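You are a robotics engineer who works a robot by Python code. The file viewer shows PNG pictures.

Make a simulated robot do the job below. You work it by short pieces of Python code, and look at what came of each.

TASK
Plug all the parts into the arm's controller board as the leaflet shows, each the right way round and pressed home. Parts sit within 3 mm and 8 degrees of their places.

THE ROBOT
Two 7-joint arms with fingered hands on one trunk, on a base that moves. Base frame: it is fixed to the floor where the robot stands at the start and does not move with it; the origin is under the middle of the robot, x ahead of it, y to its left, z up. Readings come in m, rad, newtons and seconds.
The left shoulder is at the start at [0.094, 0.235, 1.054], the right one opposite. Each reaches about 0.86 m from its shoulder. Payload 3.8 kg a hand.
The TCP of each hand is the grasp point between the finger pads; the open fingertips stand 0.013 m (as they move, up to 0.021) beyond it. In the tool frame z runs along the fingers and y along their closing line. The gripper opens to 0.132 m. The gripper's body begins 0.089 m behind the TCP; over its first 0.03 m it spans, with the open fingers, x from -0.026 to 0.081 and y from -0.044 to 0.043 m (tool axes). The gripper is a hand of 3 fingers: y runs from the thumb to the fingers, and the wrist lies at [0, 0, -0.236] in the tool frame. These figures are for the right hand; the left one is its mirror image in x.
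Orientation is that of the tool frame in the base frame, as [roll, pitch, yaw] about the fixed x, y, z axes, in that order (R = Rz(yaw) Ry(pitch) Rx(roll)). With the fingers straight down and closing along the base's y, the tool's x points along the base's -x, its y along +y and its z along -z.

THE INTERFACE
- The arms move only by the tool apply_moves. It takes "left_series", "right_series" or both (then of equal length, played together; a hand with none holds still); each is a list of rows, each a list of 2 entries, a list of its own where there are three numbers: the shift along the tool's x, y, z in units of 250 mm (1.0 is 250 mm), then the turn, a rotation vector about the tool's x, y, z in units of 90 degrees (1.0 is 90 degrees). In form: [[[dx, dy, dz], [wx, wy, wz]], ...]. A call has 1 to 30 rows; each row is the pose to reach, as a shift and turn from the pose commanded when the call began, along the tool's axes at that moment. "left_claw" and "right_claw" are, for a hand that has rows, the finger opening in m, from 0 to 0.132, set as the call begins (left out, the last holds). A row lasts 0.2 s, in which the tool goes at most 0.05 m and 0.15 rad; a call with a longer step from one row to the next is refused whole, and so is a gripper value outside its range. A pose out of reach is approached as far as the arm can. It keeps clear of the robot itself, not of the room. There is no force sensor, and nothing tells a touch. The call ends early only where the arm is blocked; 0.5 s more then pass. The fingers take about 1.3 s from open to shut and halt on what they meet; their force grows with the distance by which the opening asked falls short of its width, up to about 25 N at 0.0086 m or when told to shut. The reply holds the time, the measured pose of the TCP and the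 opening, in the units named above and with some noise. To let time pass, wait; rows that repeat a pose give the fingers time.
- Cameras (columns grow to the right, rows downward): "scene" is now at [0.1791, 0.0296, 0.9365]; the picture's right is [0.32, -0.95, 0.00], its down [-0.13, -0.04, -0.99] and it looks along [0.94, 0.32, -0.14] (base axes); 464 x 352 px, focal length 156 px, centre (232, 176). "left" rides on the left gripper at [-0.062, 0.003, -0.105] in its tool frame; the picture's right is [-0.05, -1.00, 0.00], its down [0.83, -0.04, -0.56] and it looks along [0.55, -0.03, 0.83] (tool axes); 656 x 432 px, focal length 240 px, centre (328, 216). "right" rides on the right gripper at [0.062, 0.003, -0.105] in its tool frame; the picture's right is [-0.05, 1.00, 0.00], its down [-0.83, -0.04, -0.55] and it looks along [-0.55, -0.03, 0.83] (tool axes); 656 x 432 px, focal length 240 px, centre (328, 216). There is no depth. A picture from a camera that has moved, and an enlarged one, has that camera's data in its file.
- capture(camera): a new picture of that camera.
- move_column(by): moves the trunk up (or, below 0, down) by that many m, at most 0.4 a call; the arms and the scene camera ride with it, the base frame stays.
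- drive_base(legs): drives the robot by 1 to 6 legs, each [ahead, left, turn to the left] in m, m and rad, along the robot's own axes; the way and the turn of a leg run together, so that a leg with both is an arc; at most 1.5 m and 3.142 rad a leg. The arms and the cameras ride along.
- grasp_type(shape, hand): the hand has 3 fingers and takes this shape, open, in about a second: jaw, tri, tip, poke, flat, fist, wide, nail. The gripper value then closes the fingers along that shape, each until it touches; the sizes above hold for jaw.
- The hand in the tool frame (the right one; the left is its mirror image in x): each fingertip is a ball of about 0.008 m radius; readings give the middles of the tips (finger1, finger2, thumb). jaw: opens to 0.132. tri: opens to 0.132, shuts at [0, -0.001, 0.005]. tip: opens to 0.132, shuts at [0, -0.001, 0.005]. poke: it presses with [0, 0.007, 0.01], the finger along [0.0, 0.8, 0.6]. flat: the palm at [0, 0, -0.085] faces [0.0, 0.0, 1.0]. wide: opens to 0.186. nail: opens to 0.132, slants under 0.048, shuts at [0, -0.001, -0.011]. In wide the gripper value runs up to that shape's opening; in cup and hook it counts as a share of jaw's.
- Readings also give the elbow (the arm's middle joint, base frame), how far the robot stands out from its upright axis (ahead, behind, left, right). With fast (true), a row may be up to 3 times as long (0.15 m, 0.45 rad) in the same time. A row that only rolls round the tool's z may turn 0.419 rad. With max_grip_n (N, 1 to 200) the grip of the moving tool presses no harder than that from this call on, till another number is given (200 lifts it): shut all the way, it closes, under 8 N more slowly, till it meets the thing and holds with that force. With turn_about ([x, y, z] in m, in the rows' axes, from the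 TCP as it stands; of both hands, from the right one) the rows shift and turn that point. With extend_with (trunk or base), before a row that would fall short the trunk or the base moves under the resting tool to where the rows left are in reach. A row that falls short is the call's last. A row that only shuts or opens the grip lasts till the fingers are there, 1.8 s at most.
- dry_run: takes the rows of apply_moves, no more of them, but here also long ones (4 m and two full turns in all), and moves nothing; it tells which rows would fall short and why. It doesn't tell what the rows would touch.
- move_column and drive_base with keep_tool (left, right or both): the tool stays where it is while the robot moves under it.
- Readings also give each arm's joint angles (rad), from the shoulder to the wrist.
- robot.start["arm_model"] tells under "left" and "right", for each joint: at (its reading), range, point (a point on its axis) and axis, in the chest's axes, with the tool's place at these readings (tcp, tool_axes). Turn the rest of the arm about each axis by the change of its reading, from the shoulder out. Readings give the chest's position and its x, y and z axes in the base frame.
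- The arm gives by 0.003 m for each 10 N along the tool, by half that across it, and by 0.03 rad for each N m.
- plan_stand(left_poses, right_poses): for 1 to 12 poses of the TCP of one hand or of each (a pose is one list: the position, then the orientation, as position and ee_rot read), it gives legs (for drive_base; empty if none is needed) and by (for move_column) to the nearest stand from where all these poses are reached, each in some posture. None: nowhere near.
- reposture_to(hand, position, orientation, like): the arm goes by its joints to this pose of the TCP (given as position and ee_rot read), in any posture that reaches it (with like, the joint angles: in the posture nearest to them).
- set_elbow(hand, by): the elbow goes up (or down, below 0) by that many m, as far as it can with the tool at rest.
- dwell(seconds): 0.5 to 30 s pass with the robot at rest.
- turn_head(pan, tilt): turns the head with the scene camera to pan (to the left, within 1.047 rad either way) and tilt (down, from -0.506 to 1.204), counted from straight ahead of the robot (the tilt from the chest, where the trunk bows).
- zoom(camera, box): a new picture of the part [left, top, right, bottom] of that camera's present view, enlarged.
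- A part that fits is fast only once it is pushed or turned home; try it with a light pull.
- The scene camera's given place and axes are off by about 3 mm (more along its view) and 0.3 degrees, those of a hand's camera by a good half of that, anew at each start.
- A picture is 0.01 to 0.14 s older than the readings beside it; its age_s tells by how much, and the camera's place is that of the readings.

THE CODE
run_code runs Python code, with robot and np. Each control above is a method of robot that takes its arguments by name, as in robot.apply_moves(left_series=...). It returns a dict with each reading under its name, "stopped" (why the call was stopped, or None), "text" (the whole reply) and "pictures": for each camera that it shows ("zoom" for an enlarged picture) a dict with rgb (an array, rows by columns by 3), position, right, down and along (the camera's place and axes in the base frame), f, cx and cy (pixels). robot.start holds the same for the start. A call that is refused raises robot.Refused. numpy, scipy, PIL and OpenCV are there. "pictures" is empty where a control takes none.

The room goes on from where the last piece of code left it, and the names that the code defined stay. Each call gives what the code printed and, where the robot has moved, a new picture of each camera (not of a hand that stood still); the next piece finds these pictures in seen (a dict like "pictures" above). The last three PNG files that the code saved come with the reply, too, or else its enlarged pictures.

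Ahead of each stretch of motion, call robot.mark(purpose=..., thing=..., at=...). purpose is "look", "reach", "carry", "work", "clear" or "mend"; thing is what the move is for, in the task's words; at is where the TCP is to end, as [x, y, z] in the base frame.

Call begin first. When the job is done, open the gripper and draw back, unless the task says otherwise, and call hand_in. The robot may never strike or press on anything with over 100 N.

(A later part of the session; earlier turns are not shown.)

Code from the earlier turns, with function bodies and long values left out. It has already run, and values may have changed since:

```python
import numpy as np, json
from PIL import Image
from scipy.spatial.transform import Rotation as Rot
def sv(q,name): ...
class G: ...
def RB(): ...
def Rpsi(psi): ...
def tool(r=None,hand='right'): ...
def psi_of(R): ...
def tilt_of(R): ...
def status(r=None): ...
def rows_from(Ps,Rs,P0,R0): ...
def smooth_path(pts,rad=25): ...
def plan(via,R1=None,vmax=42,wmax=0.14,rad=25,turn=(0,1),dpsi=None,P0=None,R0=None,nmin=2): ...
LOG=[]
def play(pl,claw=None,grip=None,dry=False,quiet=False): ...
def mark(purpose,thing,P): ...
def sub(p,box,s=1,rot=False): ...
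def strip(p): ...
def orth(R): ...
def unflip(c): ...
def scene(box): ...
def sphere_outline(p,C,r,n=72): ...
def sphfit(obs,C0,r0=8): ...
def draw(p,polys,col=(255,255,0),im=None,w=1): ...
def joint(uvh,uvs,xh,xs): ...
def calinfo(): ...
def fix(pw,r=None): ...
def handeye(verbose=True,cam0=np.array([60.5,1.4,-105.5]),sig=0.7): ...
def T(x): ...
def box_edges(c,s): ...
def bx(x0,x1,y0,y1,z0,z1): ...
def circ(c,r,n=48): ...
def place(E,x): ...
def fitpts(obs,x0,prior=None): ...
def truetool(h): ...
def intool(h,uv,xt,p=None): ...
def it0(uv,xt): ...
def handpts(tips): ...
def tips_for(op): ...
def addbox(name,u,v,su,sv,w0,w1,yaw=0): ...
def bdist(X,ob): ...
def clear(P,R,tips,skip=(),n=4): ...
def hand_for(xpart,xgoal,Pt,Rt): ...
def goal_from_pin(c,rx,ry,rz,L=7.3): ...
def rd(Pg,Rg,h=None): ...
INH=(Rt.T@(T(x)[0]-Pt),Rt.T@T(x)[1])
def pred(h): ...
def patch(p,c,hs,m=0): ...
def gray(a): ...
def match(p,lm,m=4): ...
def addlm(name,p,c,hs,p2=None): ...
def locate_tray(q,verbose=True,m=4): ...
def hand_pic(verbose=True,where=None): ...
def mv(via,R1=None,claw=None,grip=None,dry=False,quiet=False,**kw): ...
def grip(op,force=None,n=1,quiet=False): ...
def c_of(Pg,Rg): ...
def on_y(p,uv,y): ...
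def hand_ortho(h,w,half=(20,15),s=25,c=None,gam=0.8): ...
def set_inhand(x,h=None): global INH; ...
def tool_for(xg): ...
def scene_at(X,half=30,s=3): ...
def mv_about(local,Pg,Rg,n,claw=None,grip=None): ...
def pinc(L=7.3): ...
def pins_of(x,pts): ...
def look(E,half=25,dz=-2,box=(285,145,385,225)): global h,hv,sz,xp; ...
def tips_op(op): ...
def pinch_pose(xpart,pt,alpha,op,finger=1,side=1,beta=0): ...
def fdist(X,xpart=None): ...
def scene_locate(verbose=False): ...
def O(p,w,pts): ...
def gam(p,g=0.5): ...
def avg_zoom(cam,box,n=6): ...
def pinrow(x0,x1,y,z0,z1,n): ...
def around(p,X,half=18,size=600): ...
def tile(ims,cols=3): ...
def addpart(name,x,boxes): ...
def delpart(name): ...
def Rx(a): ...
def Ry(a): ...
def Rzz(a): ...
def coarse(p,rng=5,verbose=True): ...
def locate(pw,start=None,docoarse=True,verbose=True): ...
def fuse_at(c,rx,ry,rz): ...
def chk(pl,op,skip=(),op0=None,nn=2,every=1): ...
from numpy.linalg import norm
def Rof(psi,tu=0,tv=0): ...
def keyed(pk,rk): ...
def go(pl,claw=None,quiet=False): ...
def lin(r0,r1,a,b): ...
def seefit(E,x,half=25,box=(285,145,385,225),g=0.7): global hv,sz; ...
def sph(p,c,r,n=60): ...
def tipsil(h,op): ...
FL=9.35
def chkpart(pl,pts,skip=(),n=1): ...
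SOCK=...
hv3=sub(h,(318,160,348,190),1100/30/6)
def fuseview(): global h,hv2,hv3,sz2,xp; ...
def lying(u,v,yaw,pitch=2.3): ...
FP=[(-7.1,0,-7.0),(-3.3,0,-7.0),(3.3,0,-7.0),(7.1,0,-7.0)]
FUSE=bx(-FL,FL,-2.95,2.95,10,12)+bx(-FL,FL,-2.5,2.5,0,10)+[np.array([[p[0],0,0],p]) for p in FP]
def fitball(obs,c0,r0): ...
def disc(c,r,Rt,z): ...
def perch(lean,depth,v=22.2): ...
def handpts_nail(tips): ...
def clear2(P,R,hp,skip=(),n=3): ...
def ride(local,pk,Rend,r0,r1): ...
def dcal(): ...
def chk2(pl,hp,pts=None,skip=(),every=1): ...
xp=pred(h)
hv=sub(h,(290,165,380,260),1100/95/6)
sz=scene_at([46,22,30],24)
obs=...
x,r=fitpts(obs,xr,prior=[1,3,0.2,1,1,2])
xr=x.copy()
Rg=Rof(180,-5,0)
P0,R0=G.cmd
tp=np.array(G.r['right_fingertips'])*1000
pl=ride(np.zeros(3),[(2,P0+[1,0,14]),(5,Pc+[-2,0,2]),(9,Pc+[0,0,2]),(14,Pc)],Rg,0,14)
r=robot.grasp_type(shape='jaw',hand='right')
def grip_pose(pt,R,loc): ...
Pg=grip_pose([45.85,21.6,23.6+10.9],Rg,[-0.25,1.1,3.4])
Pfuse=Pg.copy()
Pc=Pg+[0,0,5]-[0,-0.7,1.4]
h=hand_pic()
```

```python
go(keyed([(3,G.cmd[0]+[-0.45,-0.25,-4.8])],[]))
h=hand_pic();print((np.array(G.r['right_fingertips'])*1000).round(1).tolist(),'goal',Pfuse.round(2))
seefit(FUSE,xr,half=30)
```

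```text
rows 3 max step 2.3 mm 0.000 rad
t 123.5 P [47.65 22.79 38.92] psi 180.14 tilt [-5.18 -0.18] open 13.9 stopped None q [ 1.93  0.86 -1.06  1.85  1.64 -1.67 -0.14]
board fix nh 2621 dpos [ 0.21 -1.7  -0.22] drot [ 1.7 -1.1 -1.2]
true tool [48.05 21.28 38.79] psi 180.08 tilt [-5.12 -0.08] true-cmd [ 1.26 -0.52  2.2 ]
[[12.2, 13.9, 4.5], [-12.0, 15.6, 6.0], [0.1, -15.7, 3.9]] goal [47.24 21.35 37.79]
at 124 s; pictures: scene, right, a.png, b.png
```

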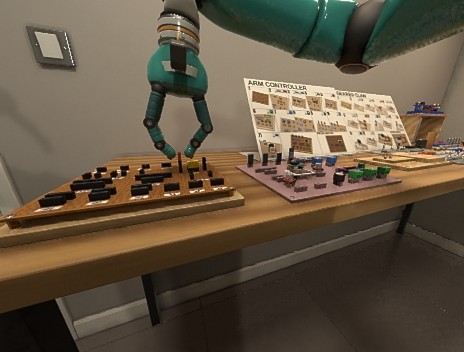

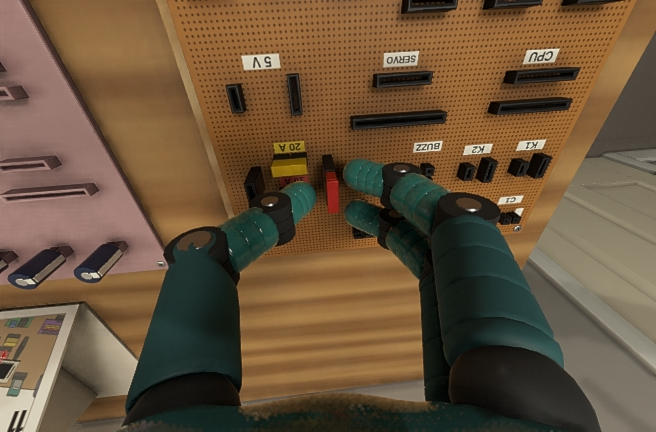

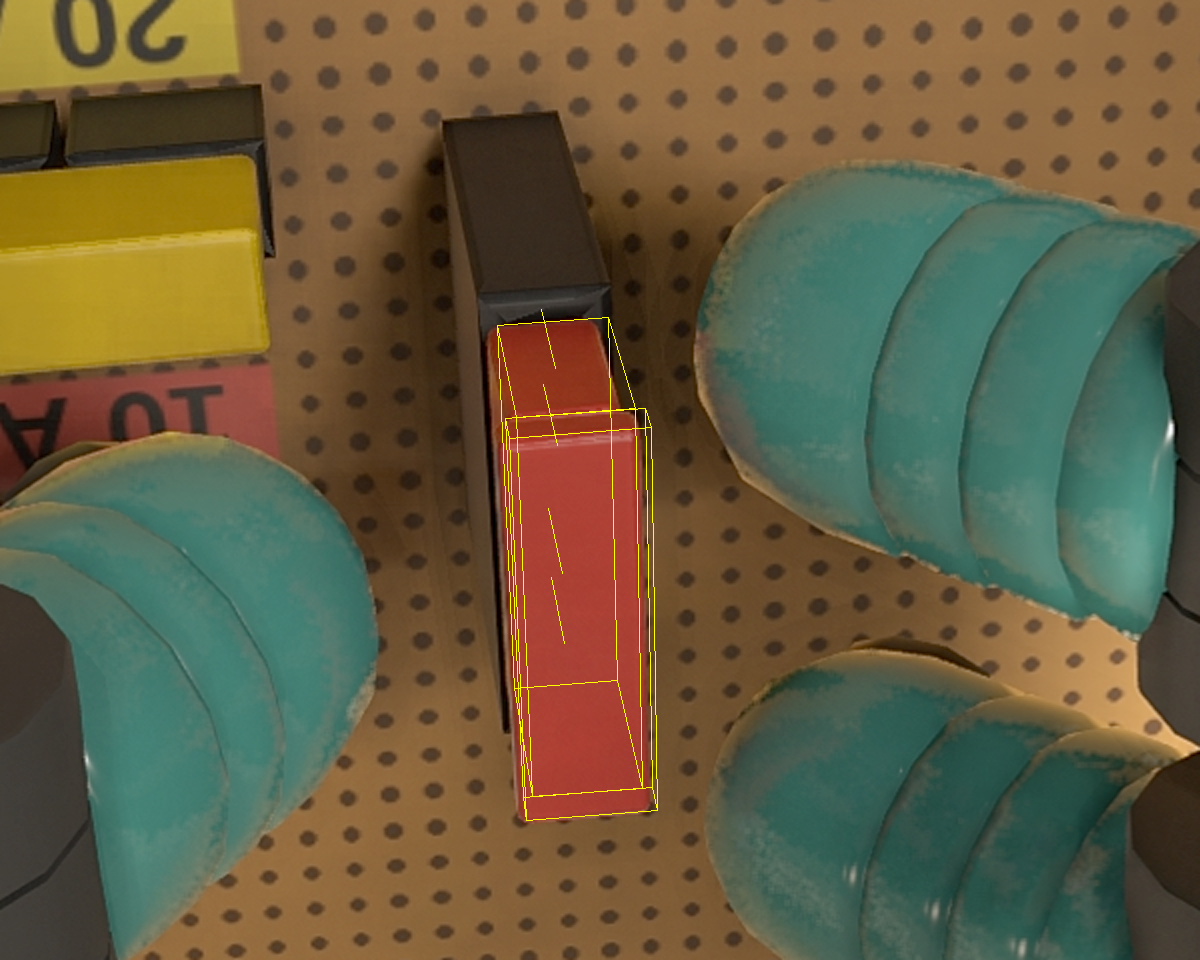

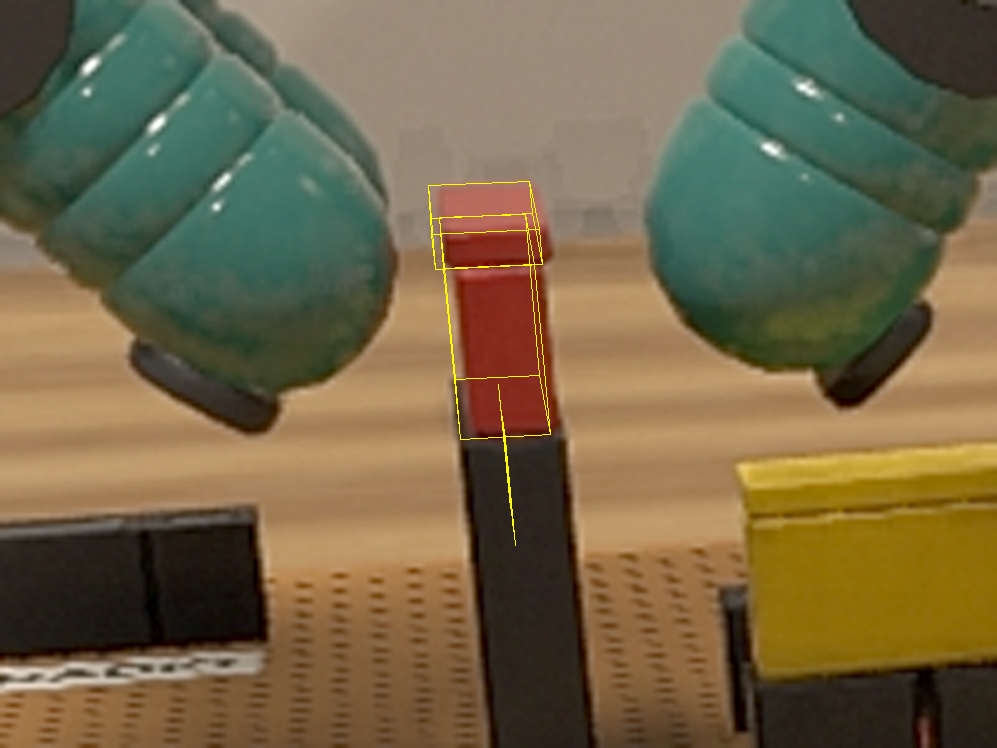

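```python
xr=np.array([46.25,21.7,23.6,0,0,90])
go(keyed([(1,G.cmd[0]+[-0.15,0.05,-0.9])],[]),quiet=True)
grip(5.4,n=2)
h=hand_pic()
hv2=sub(h,(305,165,360,220),1100/55/6);draw(gam(hv2,0.6),place(FUSE,xr)).save('a.png')
scene_locate();sz2=scene_at([46,22,32],16);draw(gam(sz2,0.6),place(FUSE,xr)).save('b.png')
```

```text
rows 1 max step 0.9 mm 0.000 rad
t 125.5 P [45.65 22.04 37.82] psi 180.14 tilt [-5.18 -0.18] open 6.6 stopped None q [ 1.93  0.86 -1.06  1.85  1.64 -1.67 -0.14]
tips [[12.5, 8.4, 4.4], [-12.7, 9.3, 4.0], [-0.2, -8.7, 3.1]]
board fix nh 2571 dpos [ 2.13 -1.03 -0.12] drot [ 1.3 -0.7 -0.6]
true tool [47.9  21.16 37.77] psi 180.11 tilt [-5.14 -0.11] true-cmd [ 1.26 -0.69  2.08]
at 126 s; pictures: scene, right, a.png, b.png
```

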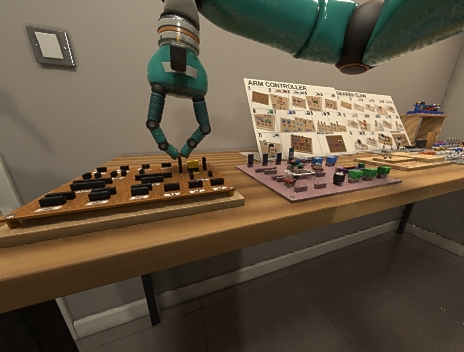

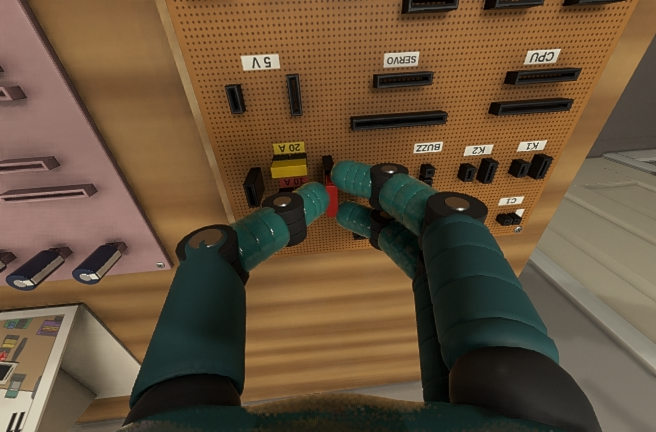

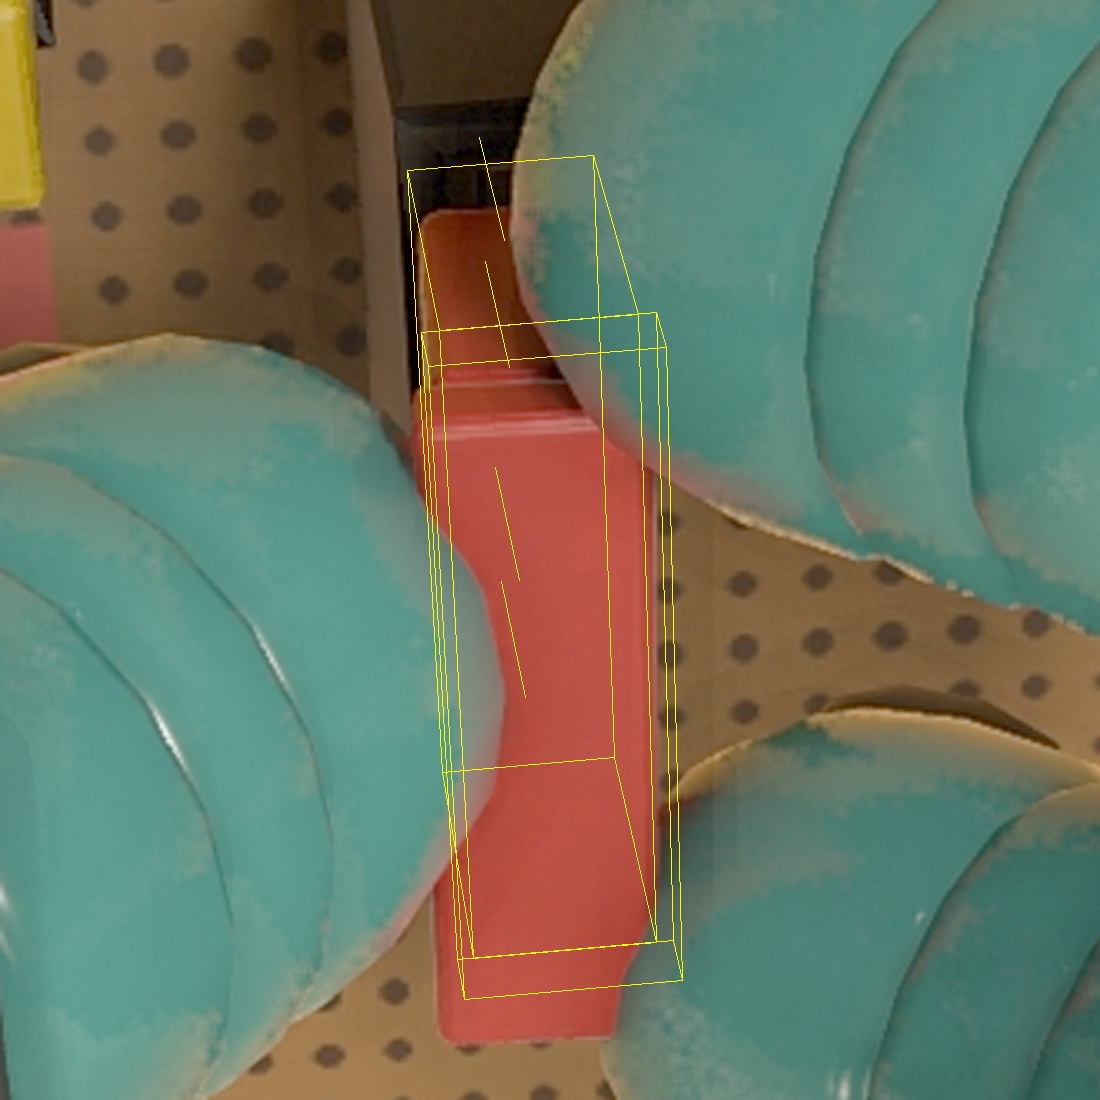

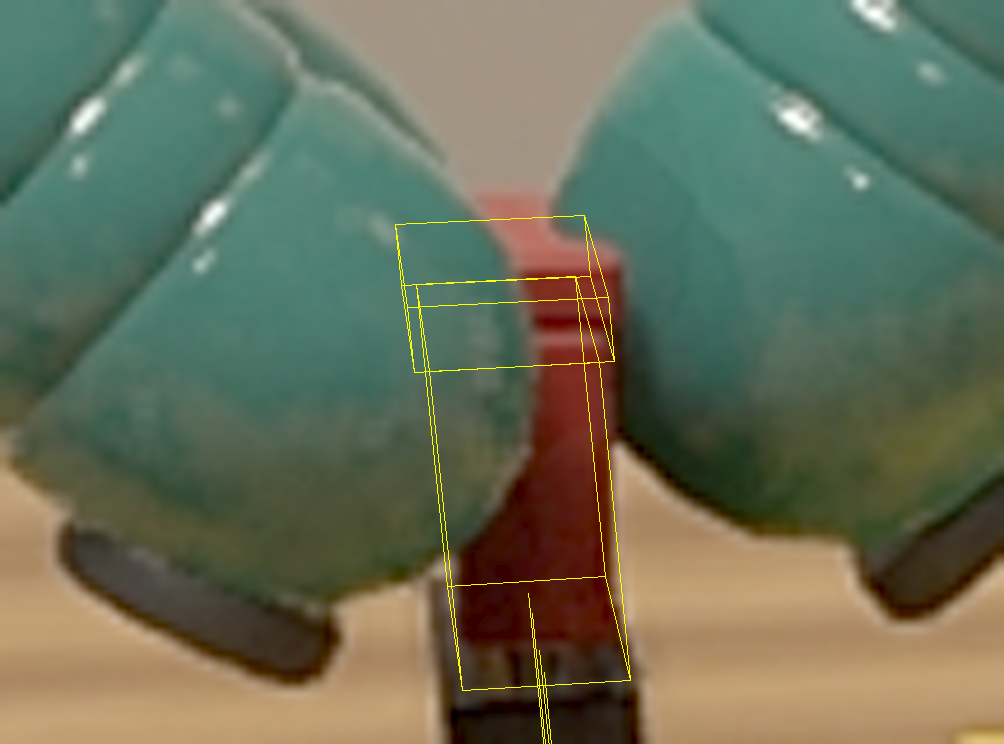

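```python
mark('mend','red fuse',G.cmd[0]+[-0.2,1.2,0])
go(keyed([(2,G.cmd[0]),(4,G.cmd[0]+[-0.2,1.2,0])],[]),claw=17)
h=hand_pic();print((np.array(G.r['right_fingertips'])*1000).round(1).tolist())
hv2=sub(h,(305,165,360,220),1100/55/6);draw(gam(hv2,0.6),place(FUSE,xr)).save('a.png')
scene_locate();sz2=scene_at([46,22,32],16);draw(gam(sz2,0.6),place(FUSE,xr)).save('b.png')
```

```text
rows 4 max step 0.6 mm 0.000 rad
t 127.1 P [47.04 23.4  36.92] psi 180.02 tilt [-5.18 -0.17] open 18.0 stopped None q [ 1.93  0.85 -1.07  1.84  1.64 -1.67 -0.15]
board fix nh 2601 dpos [ 0.35 -0.93  0.68] drot [ 1.2 -1.1  0.6]
true tool [47.47 22.59 37.66] psi 180.06 tilt [-5.12 -0.11] true-cmd [ 1.03 -0.46  1.97]
[[11.4, 16.3, 4.9], [-12.8, 16.4, 4.8], [0.0, -16.9, 4.2]]
at 127 s; pictures: scene, right, a.png, b.png
```

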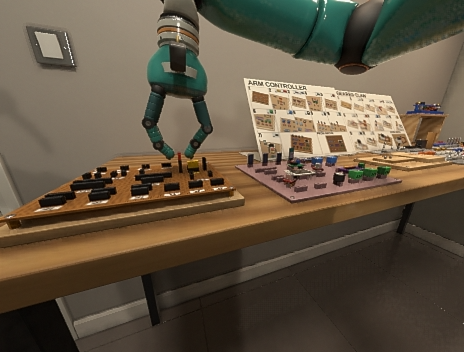

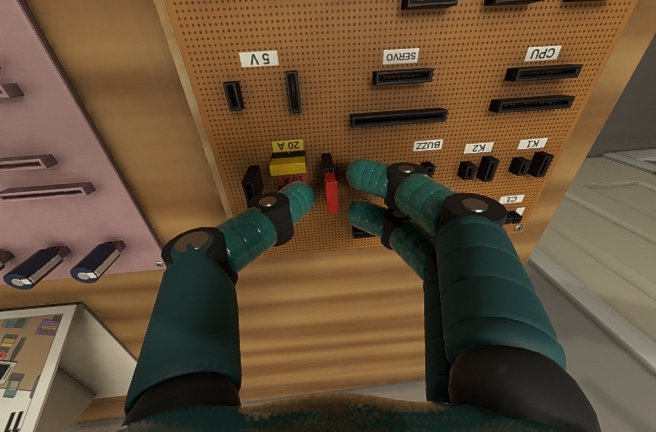

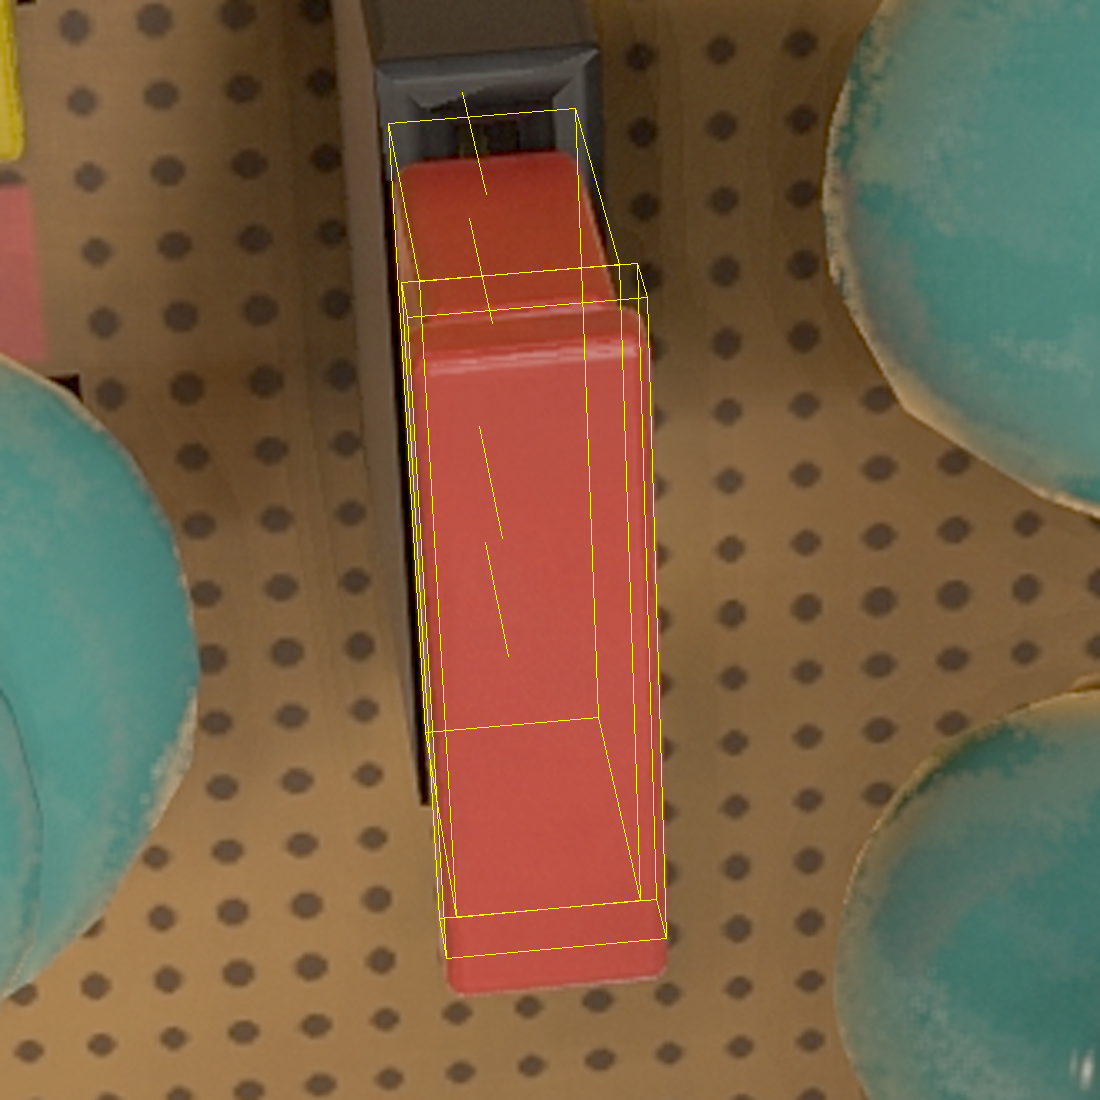

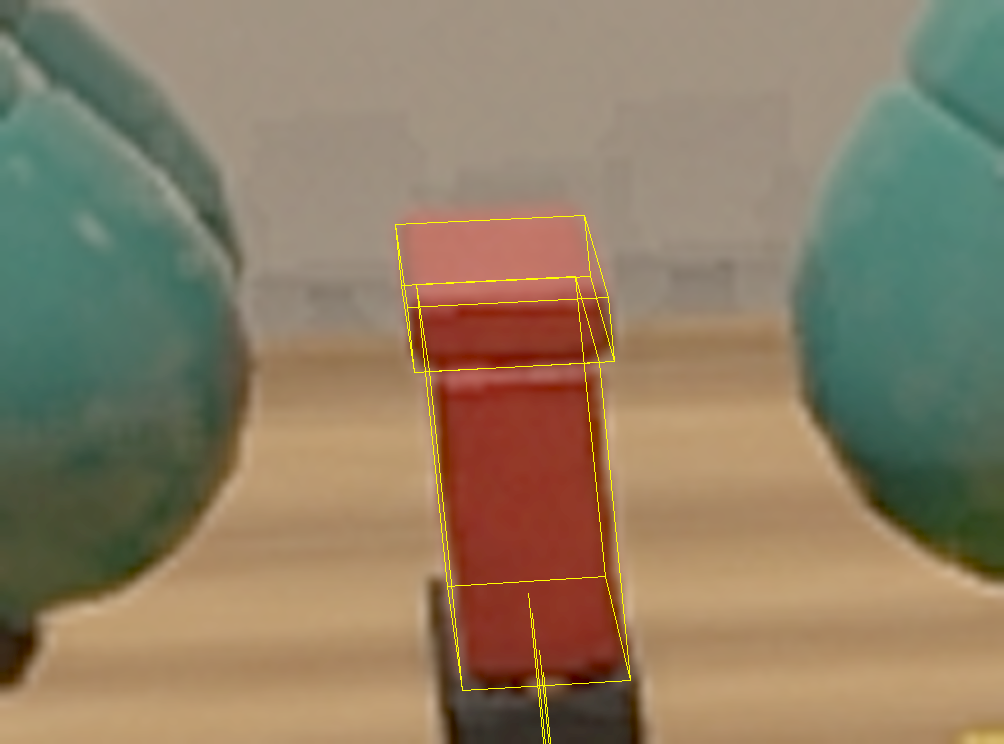

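```python
xr=np.array([46.2,22.83,23.6,0,0,90])
mark('reach','red fuse',G.cmd[0]+[0,0.25,0.2])
go(keyed([(1,G.cmd[0]+[0,0.25,0.0])],[]),quiet=True)
grip(5.4,n=2)
h=hand_pic()
hv2=sub(h,(305,165,360,220),1100/55/6);draw(gam(hv2,0.6),place(FUSE,xr)).save('a.png')
scene_locate();sz2=scene_at([46,22,32],16);draw(gam(sz2,0.6),place(FUSE,xr)).save('b.png')
```

```text
rows 1 max step 0.2 mm 0.000 rad
t 129.1 P [45.94 23.31 37.62] psi 180.14 tilt [-5.18 -0.18] open 6.5 stopped None q [ 1.93  0.85 -1.07  1.84  1.64 -1.67 -0.15]
tips [[11.4, 9.9, 3.9], [-12.5, 10.6, 3.6], [-0.2, -9.4, 3.5]]
board fix nh 2541 dpos [ 0.53 -0.53  0.03] drot [ 1.4 -1.1 -1.1]
true tool [46.65 22.93 37.72] psi 180.08 tilt [-5.12 -0.1 ] true-cmd [ 0.21 -0.37  2.03]
at 129 s; pictures: scene, right, a.png, b.png
```

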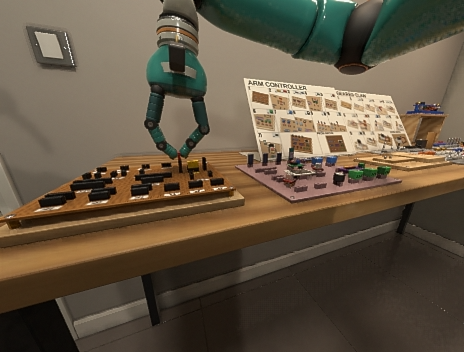

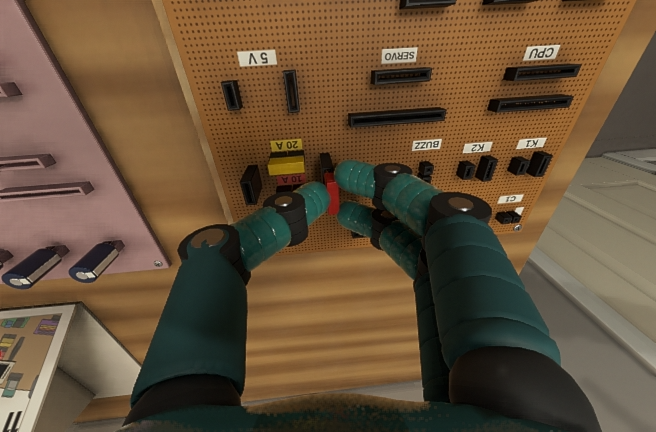

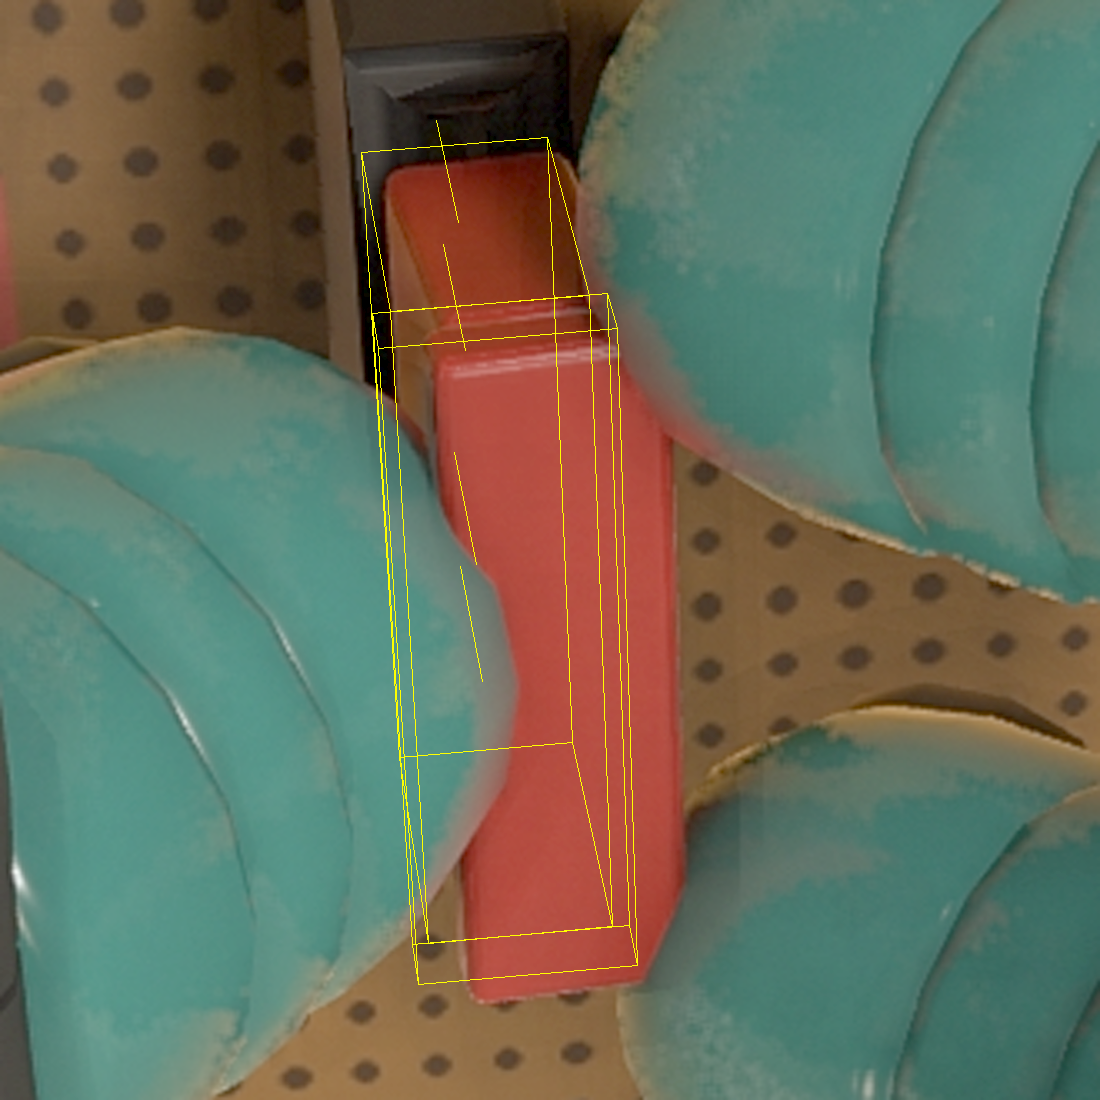

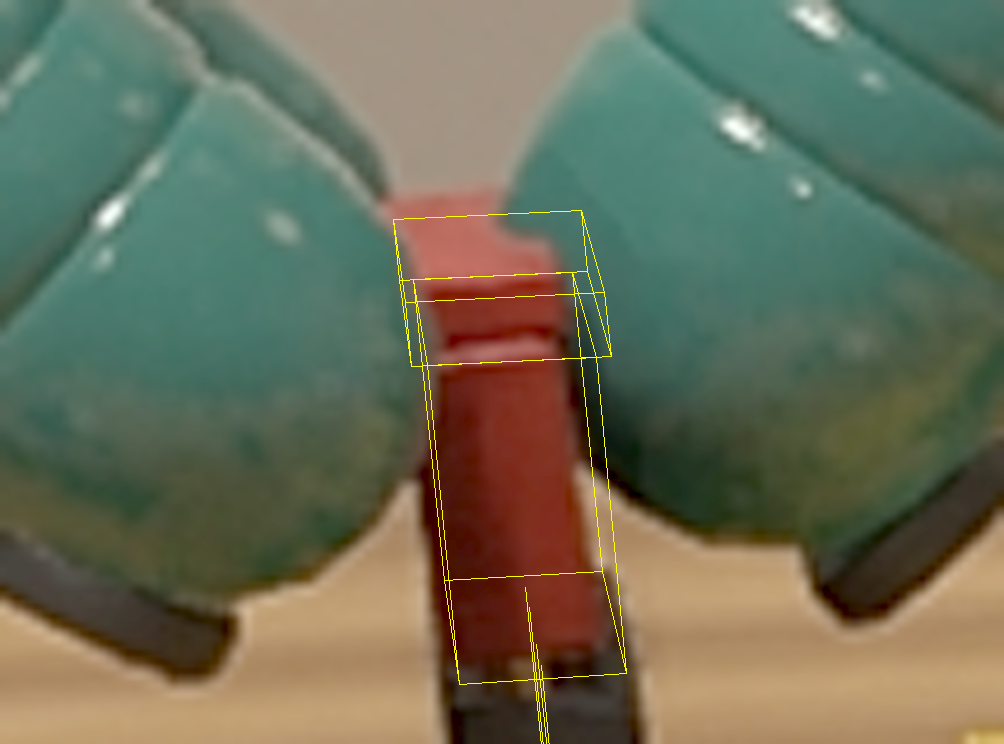

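```python
obs=[(hv2,[(-FL,-2.95,12),(FL,-2.95,12),(-FL,-2.5,0),(-FL,2.5,0),(-FL,-2.95,10)],[(433,361),(470,1006),(383,167),(571,150),(431,325)]),
     (sz2,[(-FL,-2.95,12),(FL,2.95,12),(-FL,-2.5,0),(-FL,2.5,0)],[(562,272),(372,197),(606,652),(445,662)])]
x,r=fitpts(obs,xr);print(x.round(2),np.round(r,2));set_inhand(x);print(INH[1].round(3),'pinch x',(INH[0]+INH[1]@[0,0,10.5]).round(2))
delpart('red')
def handpts_jaw(tips):
    out=[]
    for n,t in zip(('f1','f2','th'),tips):
        t=np.array(t,float);s=-1 if n=='th' else 1;a=abs(t[1]);r=8.6 if n=='th' else 7.7;L=20.3 if n=='th' else 24.5
        sl=np.radians(np.interp(a,[4,10,19.5,40,75],[46,41,34,17,-12]) if n=='th' else np.interp(a,[3,10,15.5,40,74],[61,57,54,32,-8]))
        e=np.array([0,s*np.sin(sl),-np.cos(sl)]);d=t+e*L
        m=np.array([t[0],s*np.interp(a,[5,20,75],[42,49,59] if n=='th' else [39,46.5,59]),np.interp(a,[5,20,75],[-39.5,-43,-47])]);k=np.array([t[0],s*30,-95])
        for q in np.linspace(0,1,9): out.append((t+(d-t)*q,r+1.3*q**4,n if q==0 else n+'d'))
        for q in np.linspace(0,1,7)[1:]: out.append((d+(m-d)*q,r+1.3,n+'m'))
        for q in np.linspace(0,1,7)[1:]: out.append((m+(k-m)*q,r+3,n+'p'))
        na=np.radians(85 if n=='th' else 82)-sl;nn=np.array([0,s*np.sin(na),np.cos(na)]);nt=np.array([0,s*np.cos(na),-np.sin(na)])
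        c=t+nn*(r+0.4)+nt*(-1.0 if n=='th' else 0.3);rr=4.0 if n=='th' else 3.9
        for q in np.linspace(0,2*np.pi,9)[:-1]: out.append((c+rr*(np.cos(q)*np.array([1.15,0,0])+np.sin(q)*nt),0.9,n+'n'))
    for z in (-105,-135,-170,-236):
        for y in (-20,20): out.append((np.array([0,y*(z>-200),z]),30 if z>-200 else 50,'body'))
    out.append((np.array([66,3,-112.]),22,'cam'))
    return out
def tipsj(op):
    yd=op+16.3;return np.array([[11.7,yd/2-0.35,5.0],[-11.7,yd/2-0.35,5.0],[0,-yd/2-0.35,4.0]])
Pt,Rt=truetool(h);tp=np.array([[11.7,10.1,3.9],[-11.7,10.1,3.9],[0,-9.5,3.0]])
hp=handpts_jaw(tp)
draw(gam(scene_at([46,22,45],45),0.6),[sph(sz2,Pt+Rt@c,r_,24) for c,r_,nm in hp if nm[:2] in('f1','th')]).save('b.png')
xg=goal_from_pin([68.05,33.13,8.5],3,0,180,7.0);Pg,Rg=tool_for(xg);print(Pg.round(2),psi_of(Rg),tilt_of(Rg))
for dz in (0,1,2,3): print(dz,clear2(Pg-[0,0,dz],Rg,hp,('sF10',)))
print('open',clear2(Pg+[0,2,0],Rg,handpts_jaw(tipsj(17)),('sF10',)))
```

```text
[45.88 23.04 24.41 -3.65 -0.88 88.79] [ 0.03 -0.07 -0.37 -0.05  0.03  0.06 -0.03  0.08 -0.22 -0.01 -0.09 -0.12 -0.33  0.05  0.04 -0.12 -0.13  0.2 ]
in hand [-0.13 -0.42 13.32]
[[-1.    -0.024  0.015]
 [-0.021  0.988  0.153]
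 [-0.019  0.152 -0.988]] pinch x [0.03 1.18 2.95]
[67.94 35.8  28.62] 271.2358873278248 [  1.0825 -11.6865]
0 [(0.2, 'sdispR', 'f1'), (0.5, 'sdispL', 'f2'), (2.9, 'yellow', 'f2n')]
1 [(-0.2, 'sdispR', 'f1'), (0.2, 'sdispL', 'f2'), (2.4, 'yellow', 'f2n')]
2 [(-0.5, 'sdispR', 'f1'), (-0.0, 'sdispL', 'f2'), (2.2, 'yellow', 'f2n')]
3 [(-0.6, 'sdispR', 'f1'), (-0.1, 'sdispL', 'f2'), (2.2, 'yellow', 'f2n')]
open [(0.2, 'sdispR', 'f1'), (0.3, 'yellow', 'f2n'), (0.7, 'sdispL', 'f2')]
at 129 s; pictures: b.png
```

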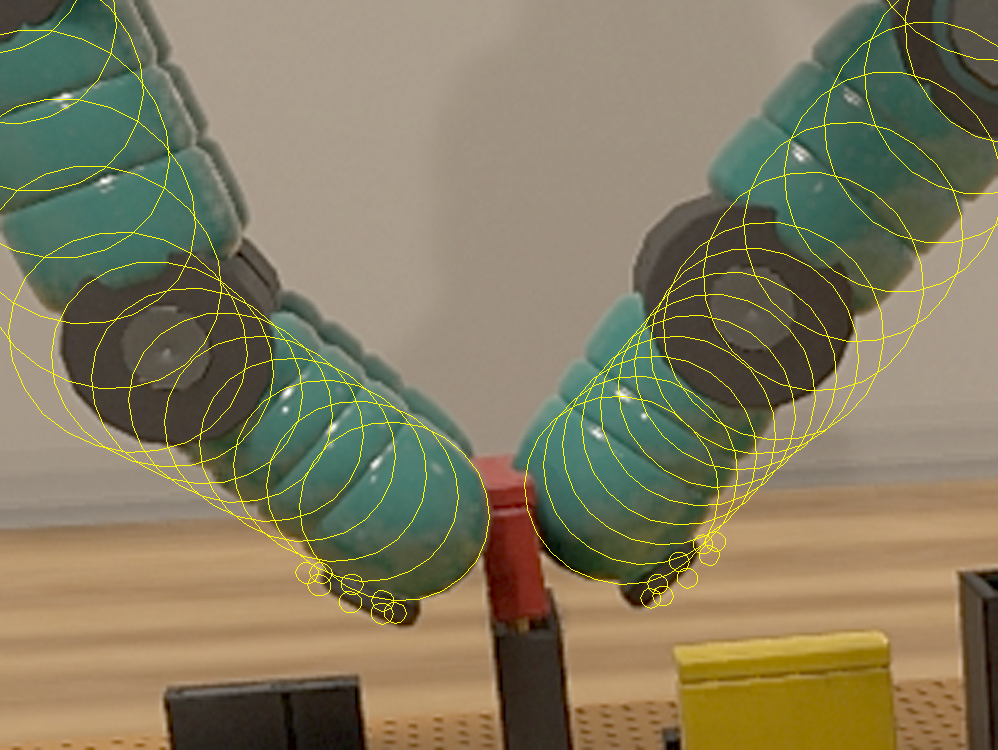

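```python
xg=goal_from_pin([68.05,33.13,8.5+3.5],2,0,180,7.0);Pg,Rg=tool_for(xg);Pc,Rc=c_of(Pg,Rg)
loc=pinc(7.0);c0=G.cmd[0]+G.cmd[1]@loc;c1=Pc+Rc@loc
pl=ride(loc,[(1,c0+[0,0,3.5]),(2,c0+[0.2,0,9.5]),(4,c0+[3,1.5,13]),(9,np.r_[c1[:2]-[1,0.5],27]),(12,np.r_[c1[:2],21]),(15,c1)],Rc,2,14)
chk2(pl,hp,FP,every=2)
print(robot.dry_run(right_series=rows_from(*pl))['text'][:60])
mark('carry','red fuse',Pc)
go(pl)
def fuseview():
    global h,xp,hv2,hv3,sz2
    h=hand_pic();xp=pred(h);print(xp.round(2),pins_of(xp,FP).tolist(),(np.array(G.r['right_fingertips'])*1000).round(1).tolist())
    hv2=sub(h,(300,160,360,220),1100/60/6);draw(hv2,SOCK,col=(0,255,255),im=draw(gam(hv2,0.6),place(FUSE,xp))).save('a.png')
    scene_locate();sz2=scene_at([68,33,21],16);draw(gam(sz2,0.55),place(FUSE,xp)).save('b.png')
    hv3=sub(h,(312,160,342,190),1100/30/6);sv(gam(hv3,0.45),'c.png')
fuseview()
```

```text
rows 15 max step 6.0 mm 0.145 rad
0 [46.6 22.9 41.2] [(6.9, 'sdispL', 'th'), (8.5, 'yellow', 'thn')] (-2.7, 'sdispL')
2 [47.9 23.5 49.7] [(14.6, 'sdispL', 'f1n'), (16.5, 'yellow', 'thn')] (5.8, 'sdispL')
4 [52.9 26.4 50.7] [(14.8, 'sdispL', 'f1n'), (20.4, 'yellow', 'thn')] (6.9, 'sdispL')
6 [61.9 31.  50.2] [(14.1, 'sdispL', 'f2n'), (17.7, 'yellow', 'f1n')] (10.6, 'sdispL')
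8 [67.6 34.  49.3] [(13.6, 'sdispL', 'f2n'), (17.3, 'yellow', 'f1n')] (14.0, 'sdispL')
10 [68.2 34.9 45.8] [(10.9, 'sdispL', 'f2n'), (14.4, 'sdispR', 'f1n')] (12.6, 'sdispL')
12 [68.  35.4 39.2] [(5.7, 'sdispL', 'f2n'), (6.6, 'sdispR', 'f1n')] (10.5, 'sF10')
14 [67.9 35.4 32.2] [(1.6, 'sdispR', 'f1n'), (2.3, 'sdispL', 'f2')] (3.5, 'sF10')
every row is in reach
right fingertips at the last pose, as 
t 132.4 P [67.33 36.87 32.12] psi 271.04 tilt [  0.78 -10.84] open 6.0 stopped None q [ 1.99  0.81 -1.16  1.6   1.78 -1.77 -1.89]
board fix nh 2716 dpos [ 0.13 -1.06  0.33] drot [1.  1.5 1.7]
true tool [67.33 35.82 32.52] psi 271.15 tilt [  0.71 -10.79] true-cmd [-0.4   0.    2.39]
[ 67.36  33.73  19.36   2.08  -0.35 179.85] [[74.41, 33.45, 12.32], [70.61, 33.46, 12.34], [64.01, 33.48, 12.38], [60.21, 33.49, 12.4]] [[12.6, 10.0, 5.2], [-12.2, 11.2, 5.8], [0.5, -11.1, 2.8]]
at 132 s; pictures: scene, right, a.png, b.png, c.png
```

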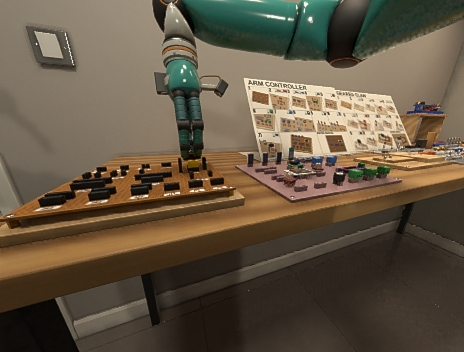

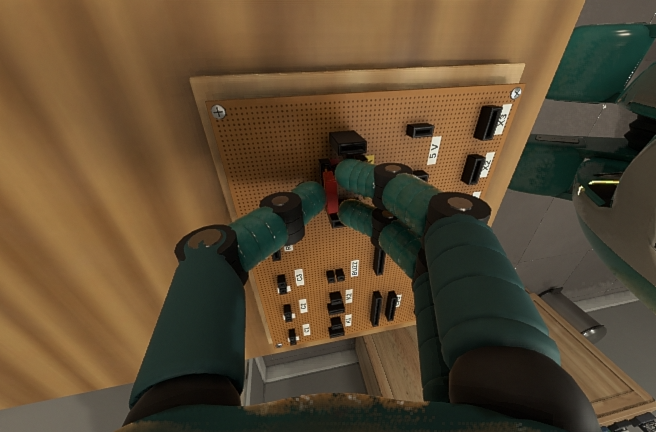

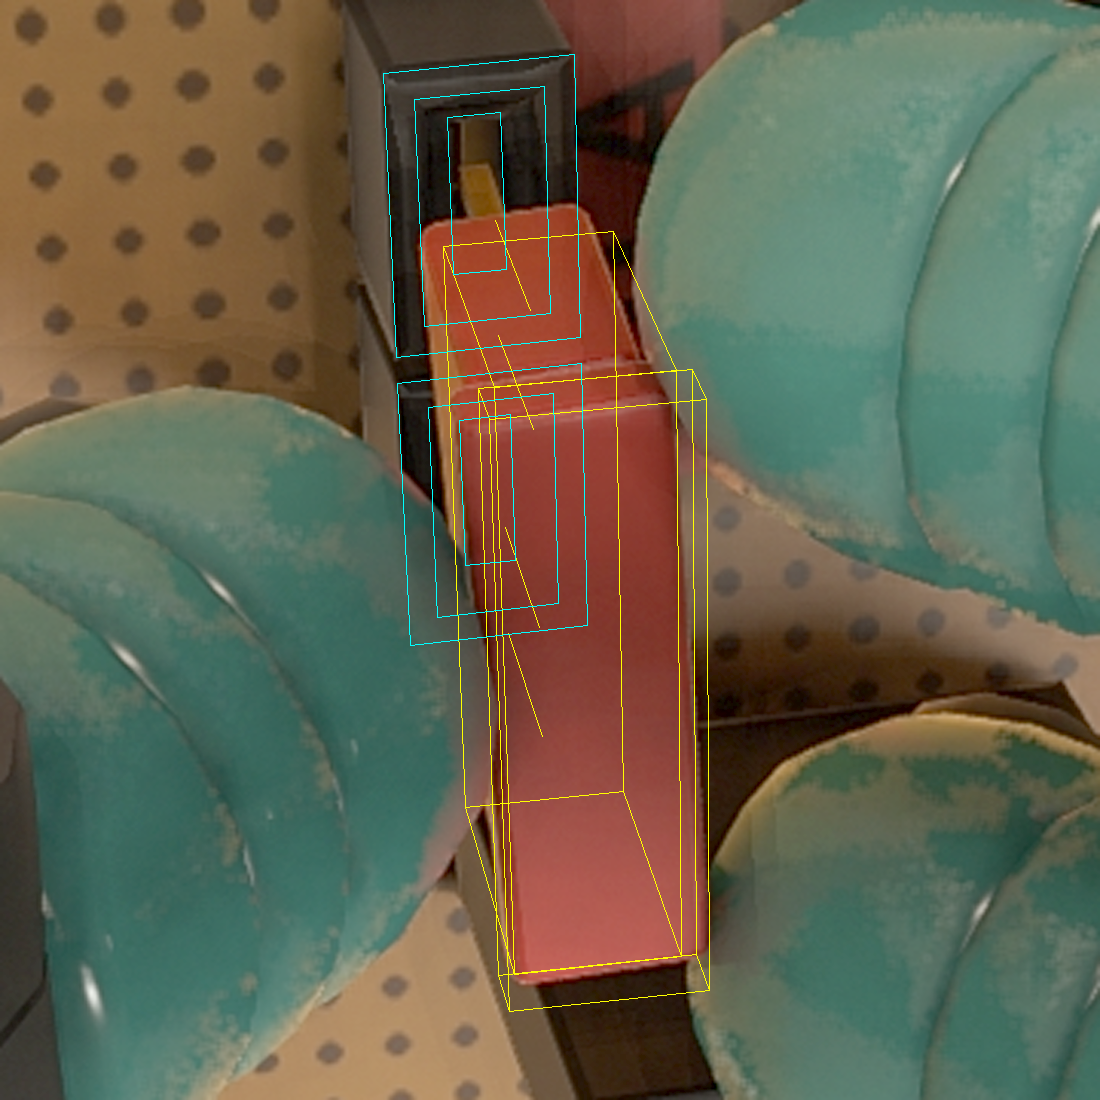

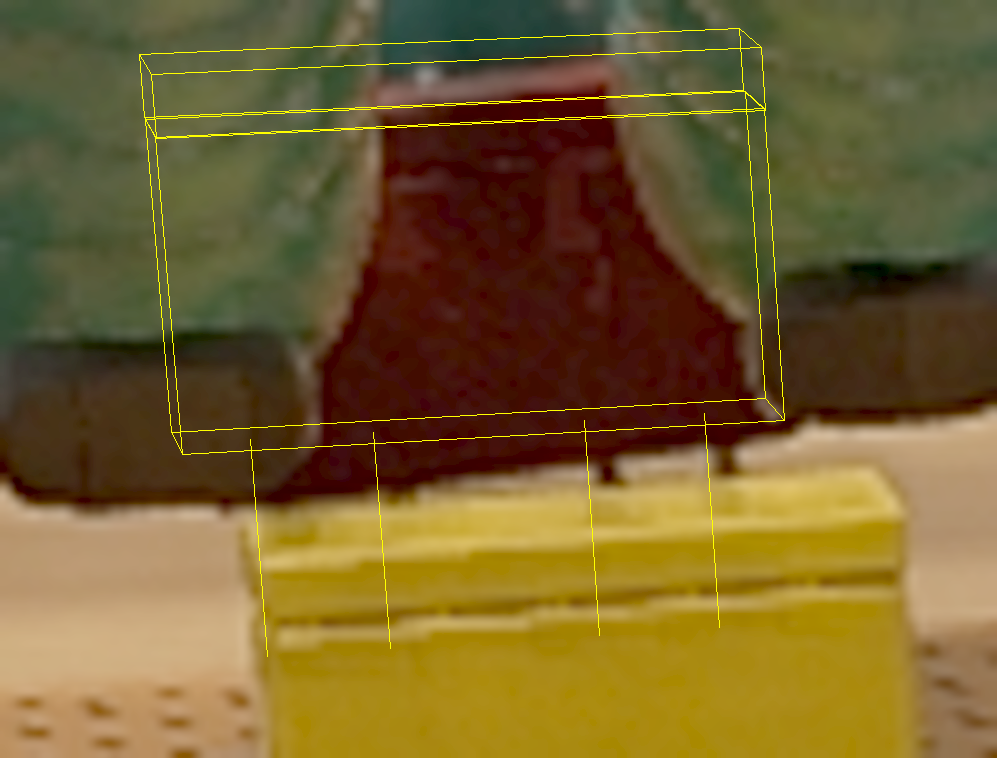

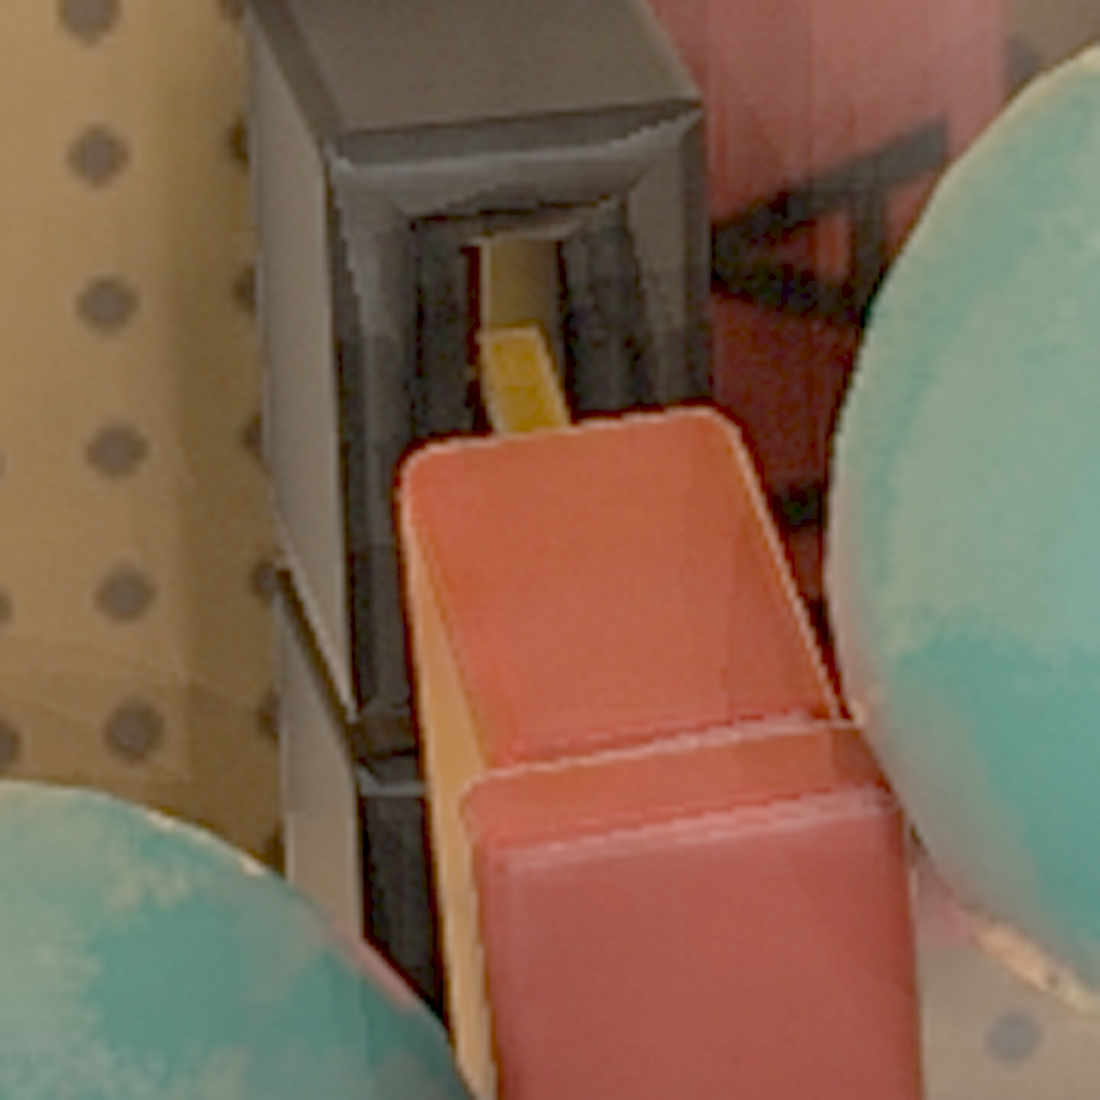

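```python
obs=[(hv2,[(FL,-2.95,12),(FL,2.95,12)],[(514,987),(713,955)]),
   (hv3,[(-FL,-2.95,12),(-FL,2.95,12),(-FL,-2.5,0),(-FL,2.5,0),(-FL,-2.95,10),(-7.55,-0.45,-7),(-7.55,0.45,-7)],[(482,850),(905,786),(396,446),(729,401),(459,780),(480,332),(538,326)]),
   (sz2,[(-7.1,0,-0.6),(-3.3,0,-0.6),(-FL,2.5,0),(2.1,2.95,12),(-4.6,2.95,12)],[(727,450),(606,463),(797,432),(385,108),(605,88)])]
x,r=fitpts(obs,xp);print(x.round(2),np.round(r,2))
set_inhand(x);print(pins_of(x,FP),(INH[0]+INH[1]@[0,0,11]).round(2))
xg=goal_from_pin([68.05,33.13,8.5-0.9],2.5,0,180,7.0);Pg,Rg=tool_for(xg);Pc,Rc=c_of(Pg,Rg);print(Pg.round(2),psi_of(Rg),tilt_of(Rg),(Pc-G.cmd[0]).round(2))
print(clear2(Pg,Rg,handpts_jaw(tipsj(4.9)),('sF10',)))
draw(gam(hv3,0.5),place(FUSE,x)).save('a.png')
```

```text
[ 67.96  33.8   18.09   2.57   3.64 183.4 ] [-0.04 -0.02 -0.08  0.04 -0.03  0.09  0.1   0.13 -0.02  0.11  0.09  0.08  0.    0.08 -0.04  0.09 -0.03  0.06 -0.06  0.07  0.05  0.18  0.31  0.08  0.24  0.05
  0.06 -0.16]
in hand [ 0.46 -0.72 14.56]
[[75.5  33.93 11.56]
 [71.71 33.71 11.32]
 [65.13 33.32 10.9 ]
 [61.35 33.09 10.66]] [-0.16  0.89  3.7 ]
[68.46 35.47 29.03] 268.4519309454795 [ -3.5024 -10.7429] [ 1.13 -0.34 -3.49]
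[(-0.0, 'sdispR', 'f1'), (0.2, 'sdispL', 'f2'), (1.6, 'yellow', 'f1n')]
at 132 s; pictures: a.png
```

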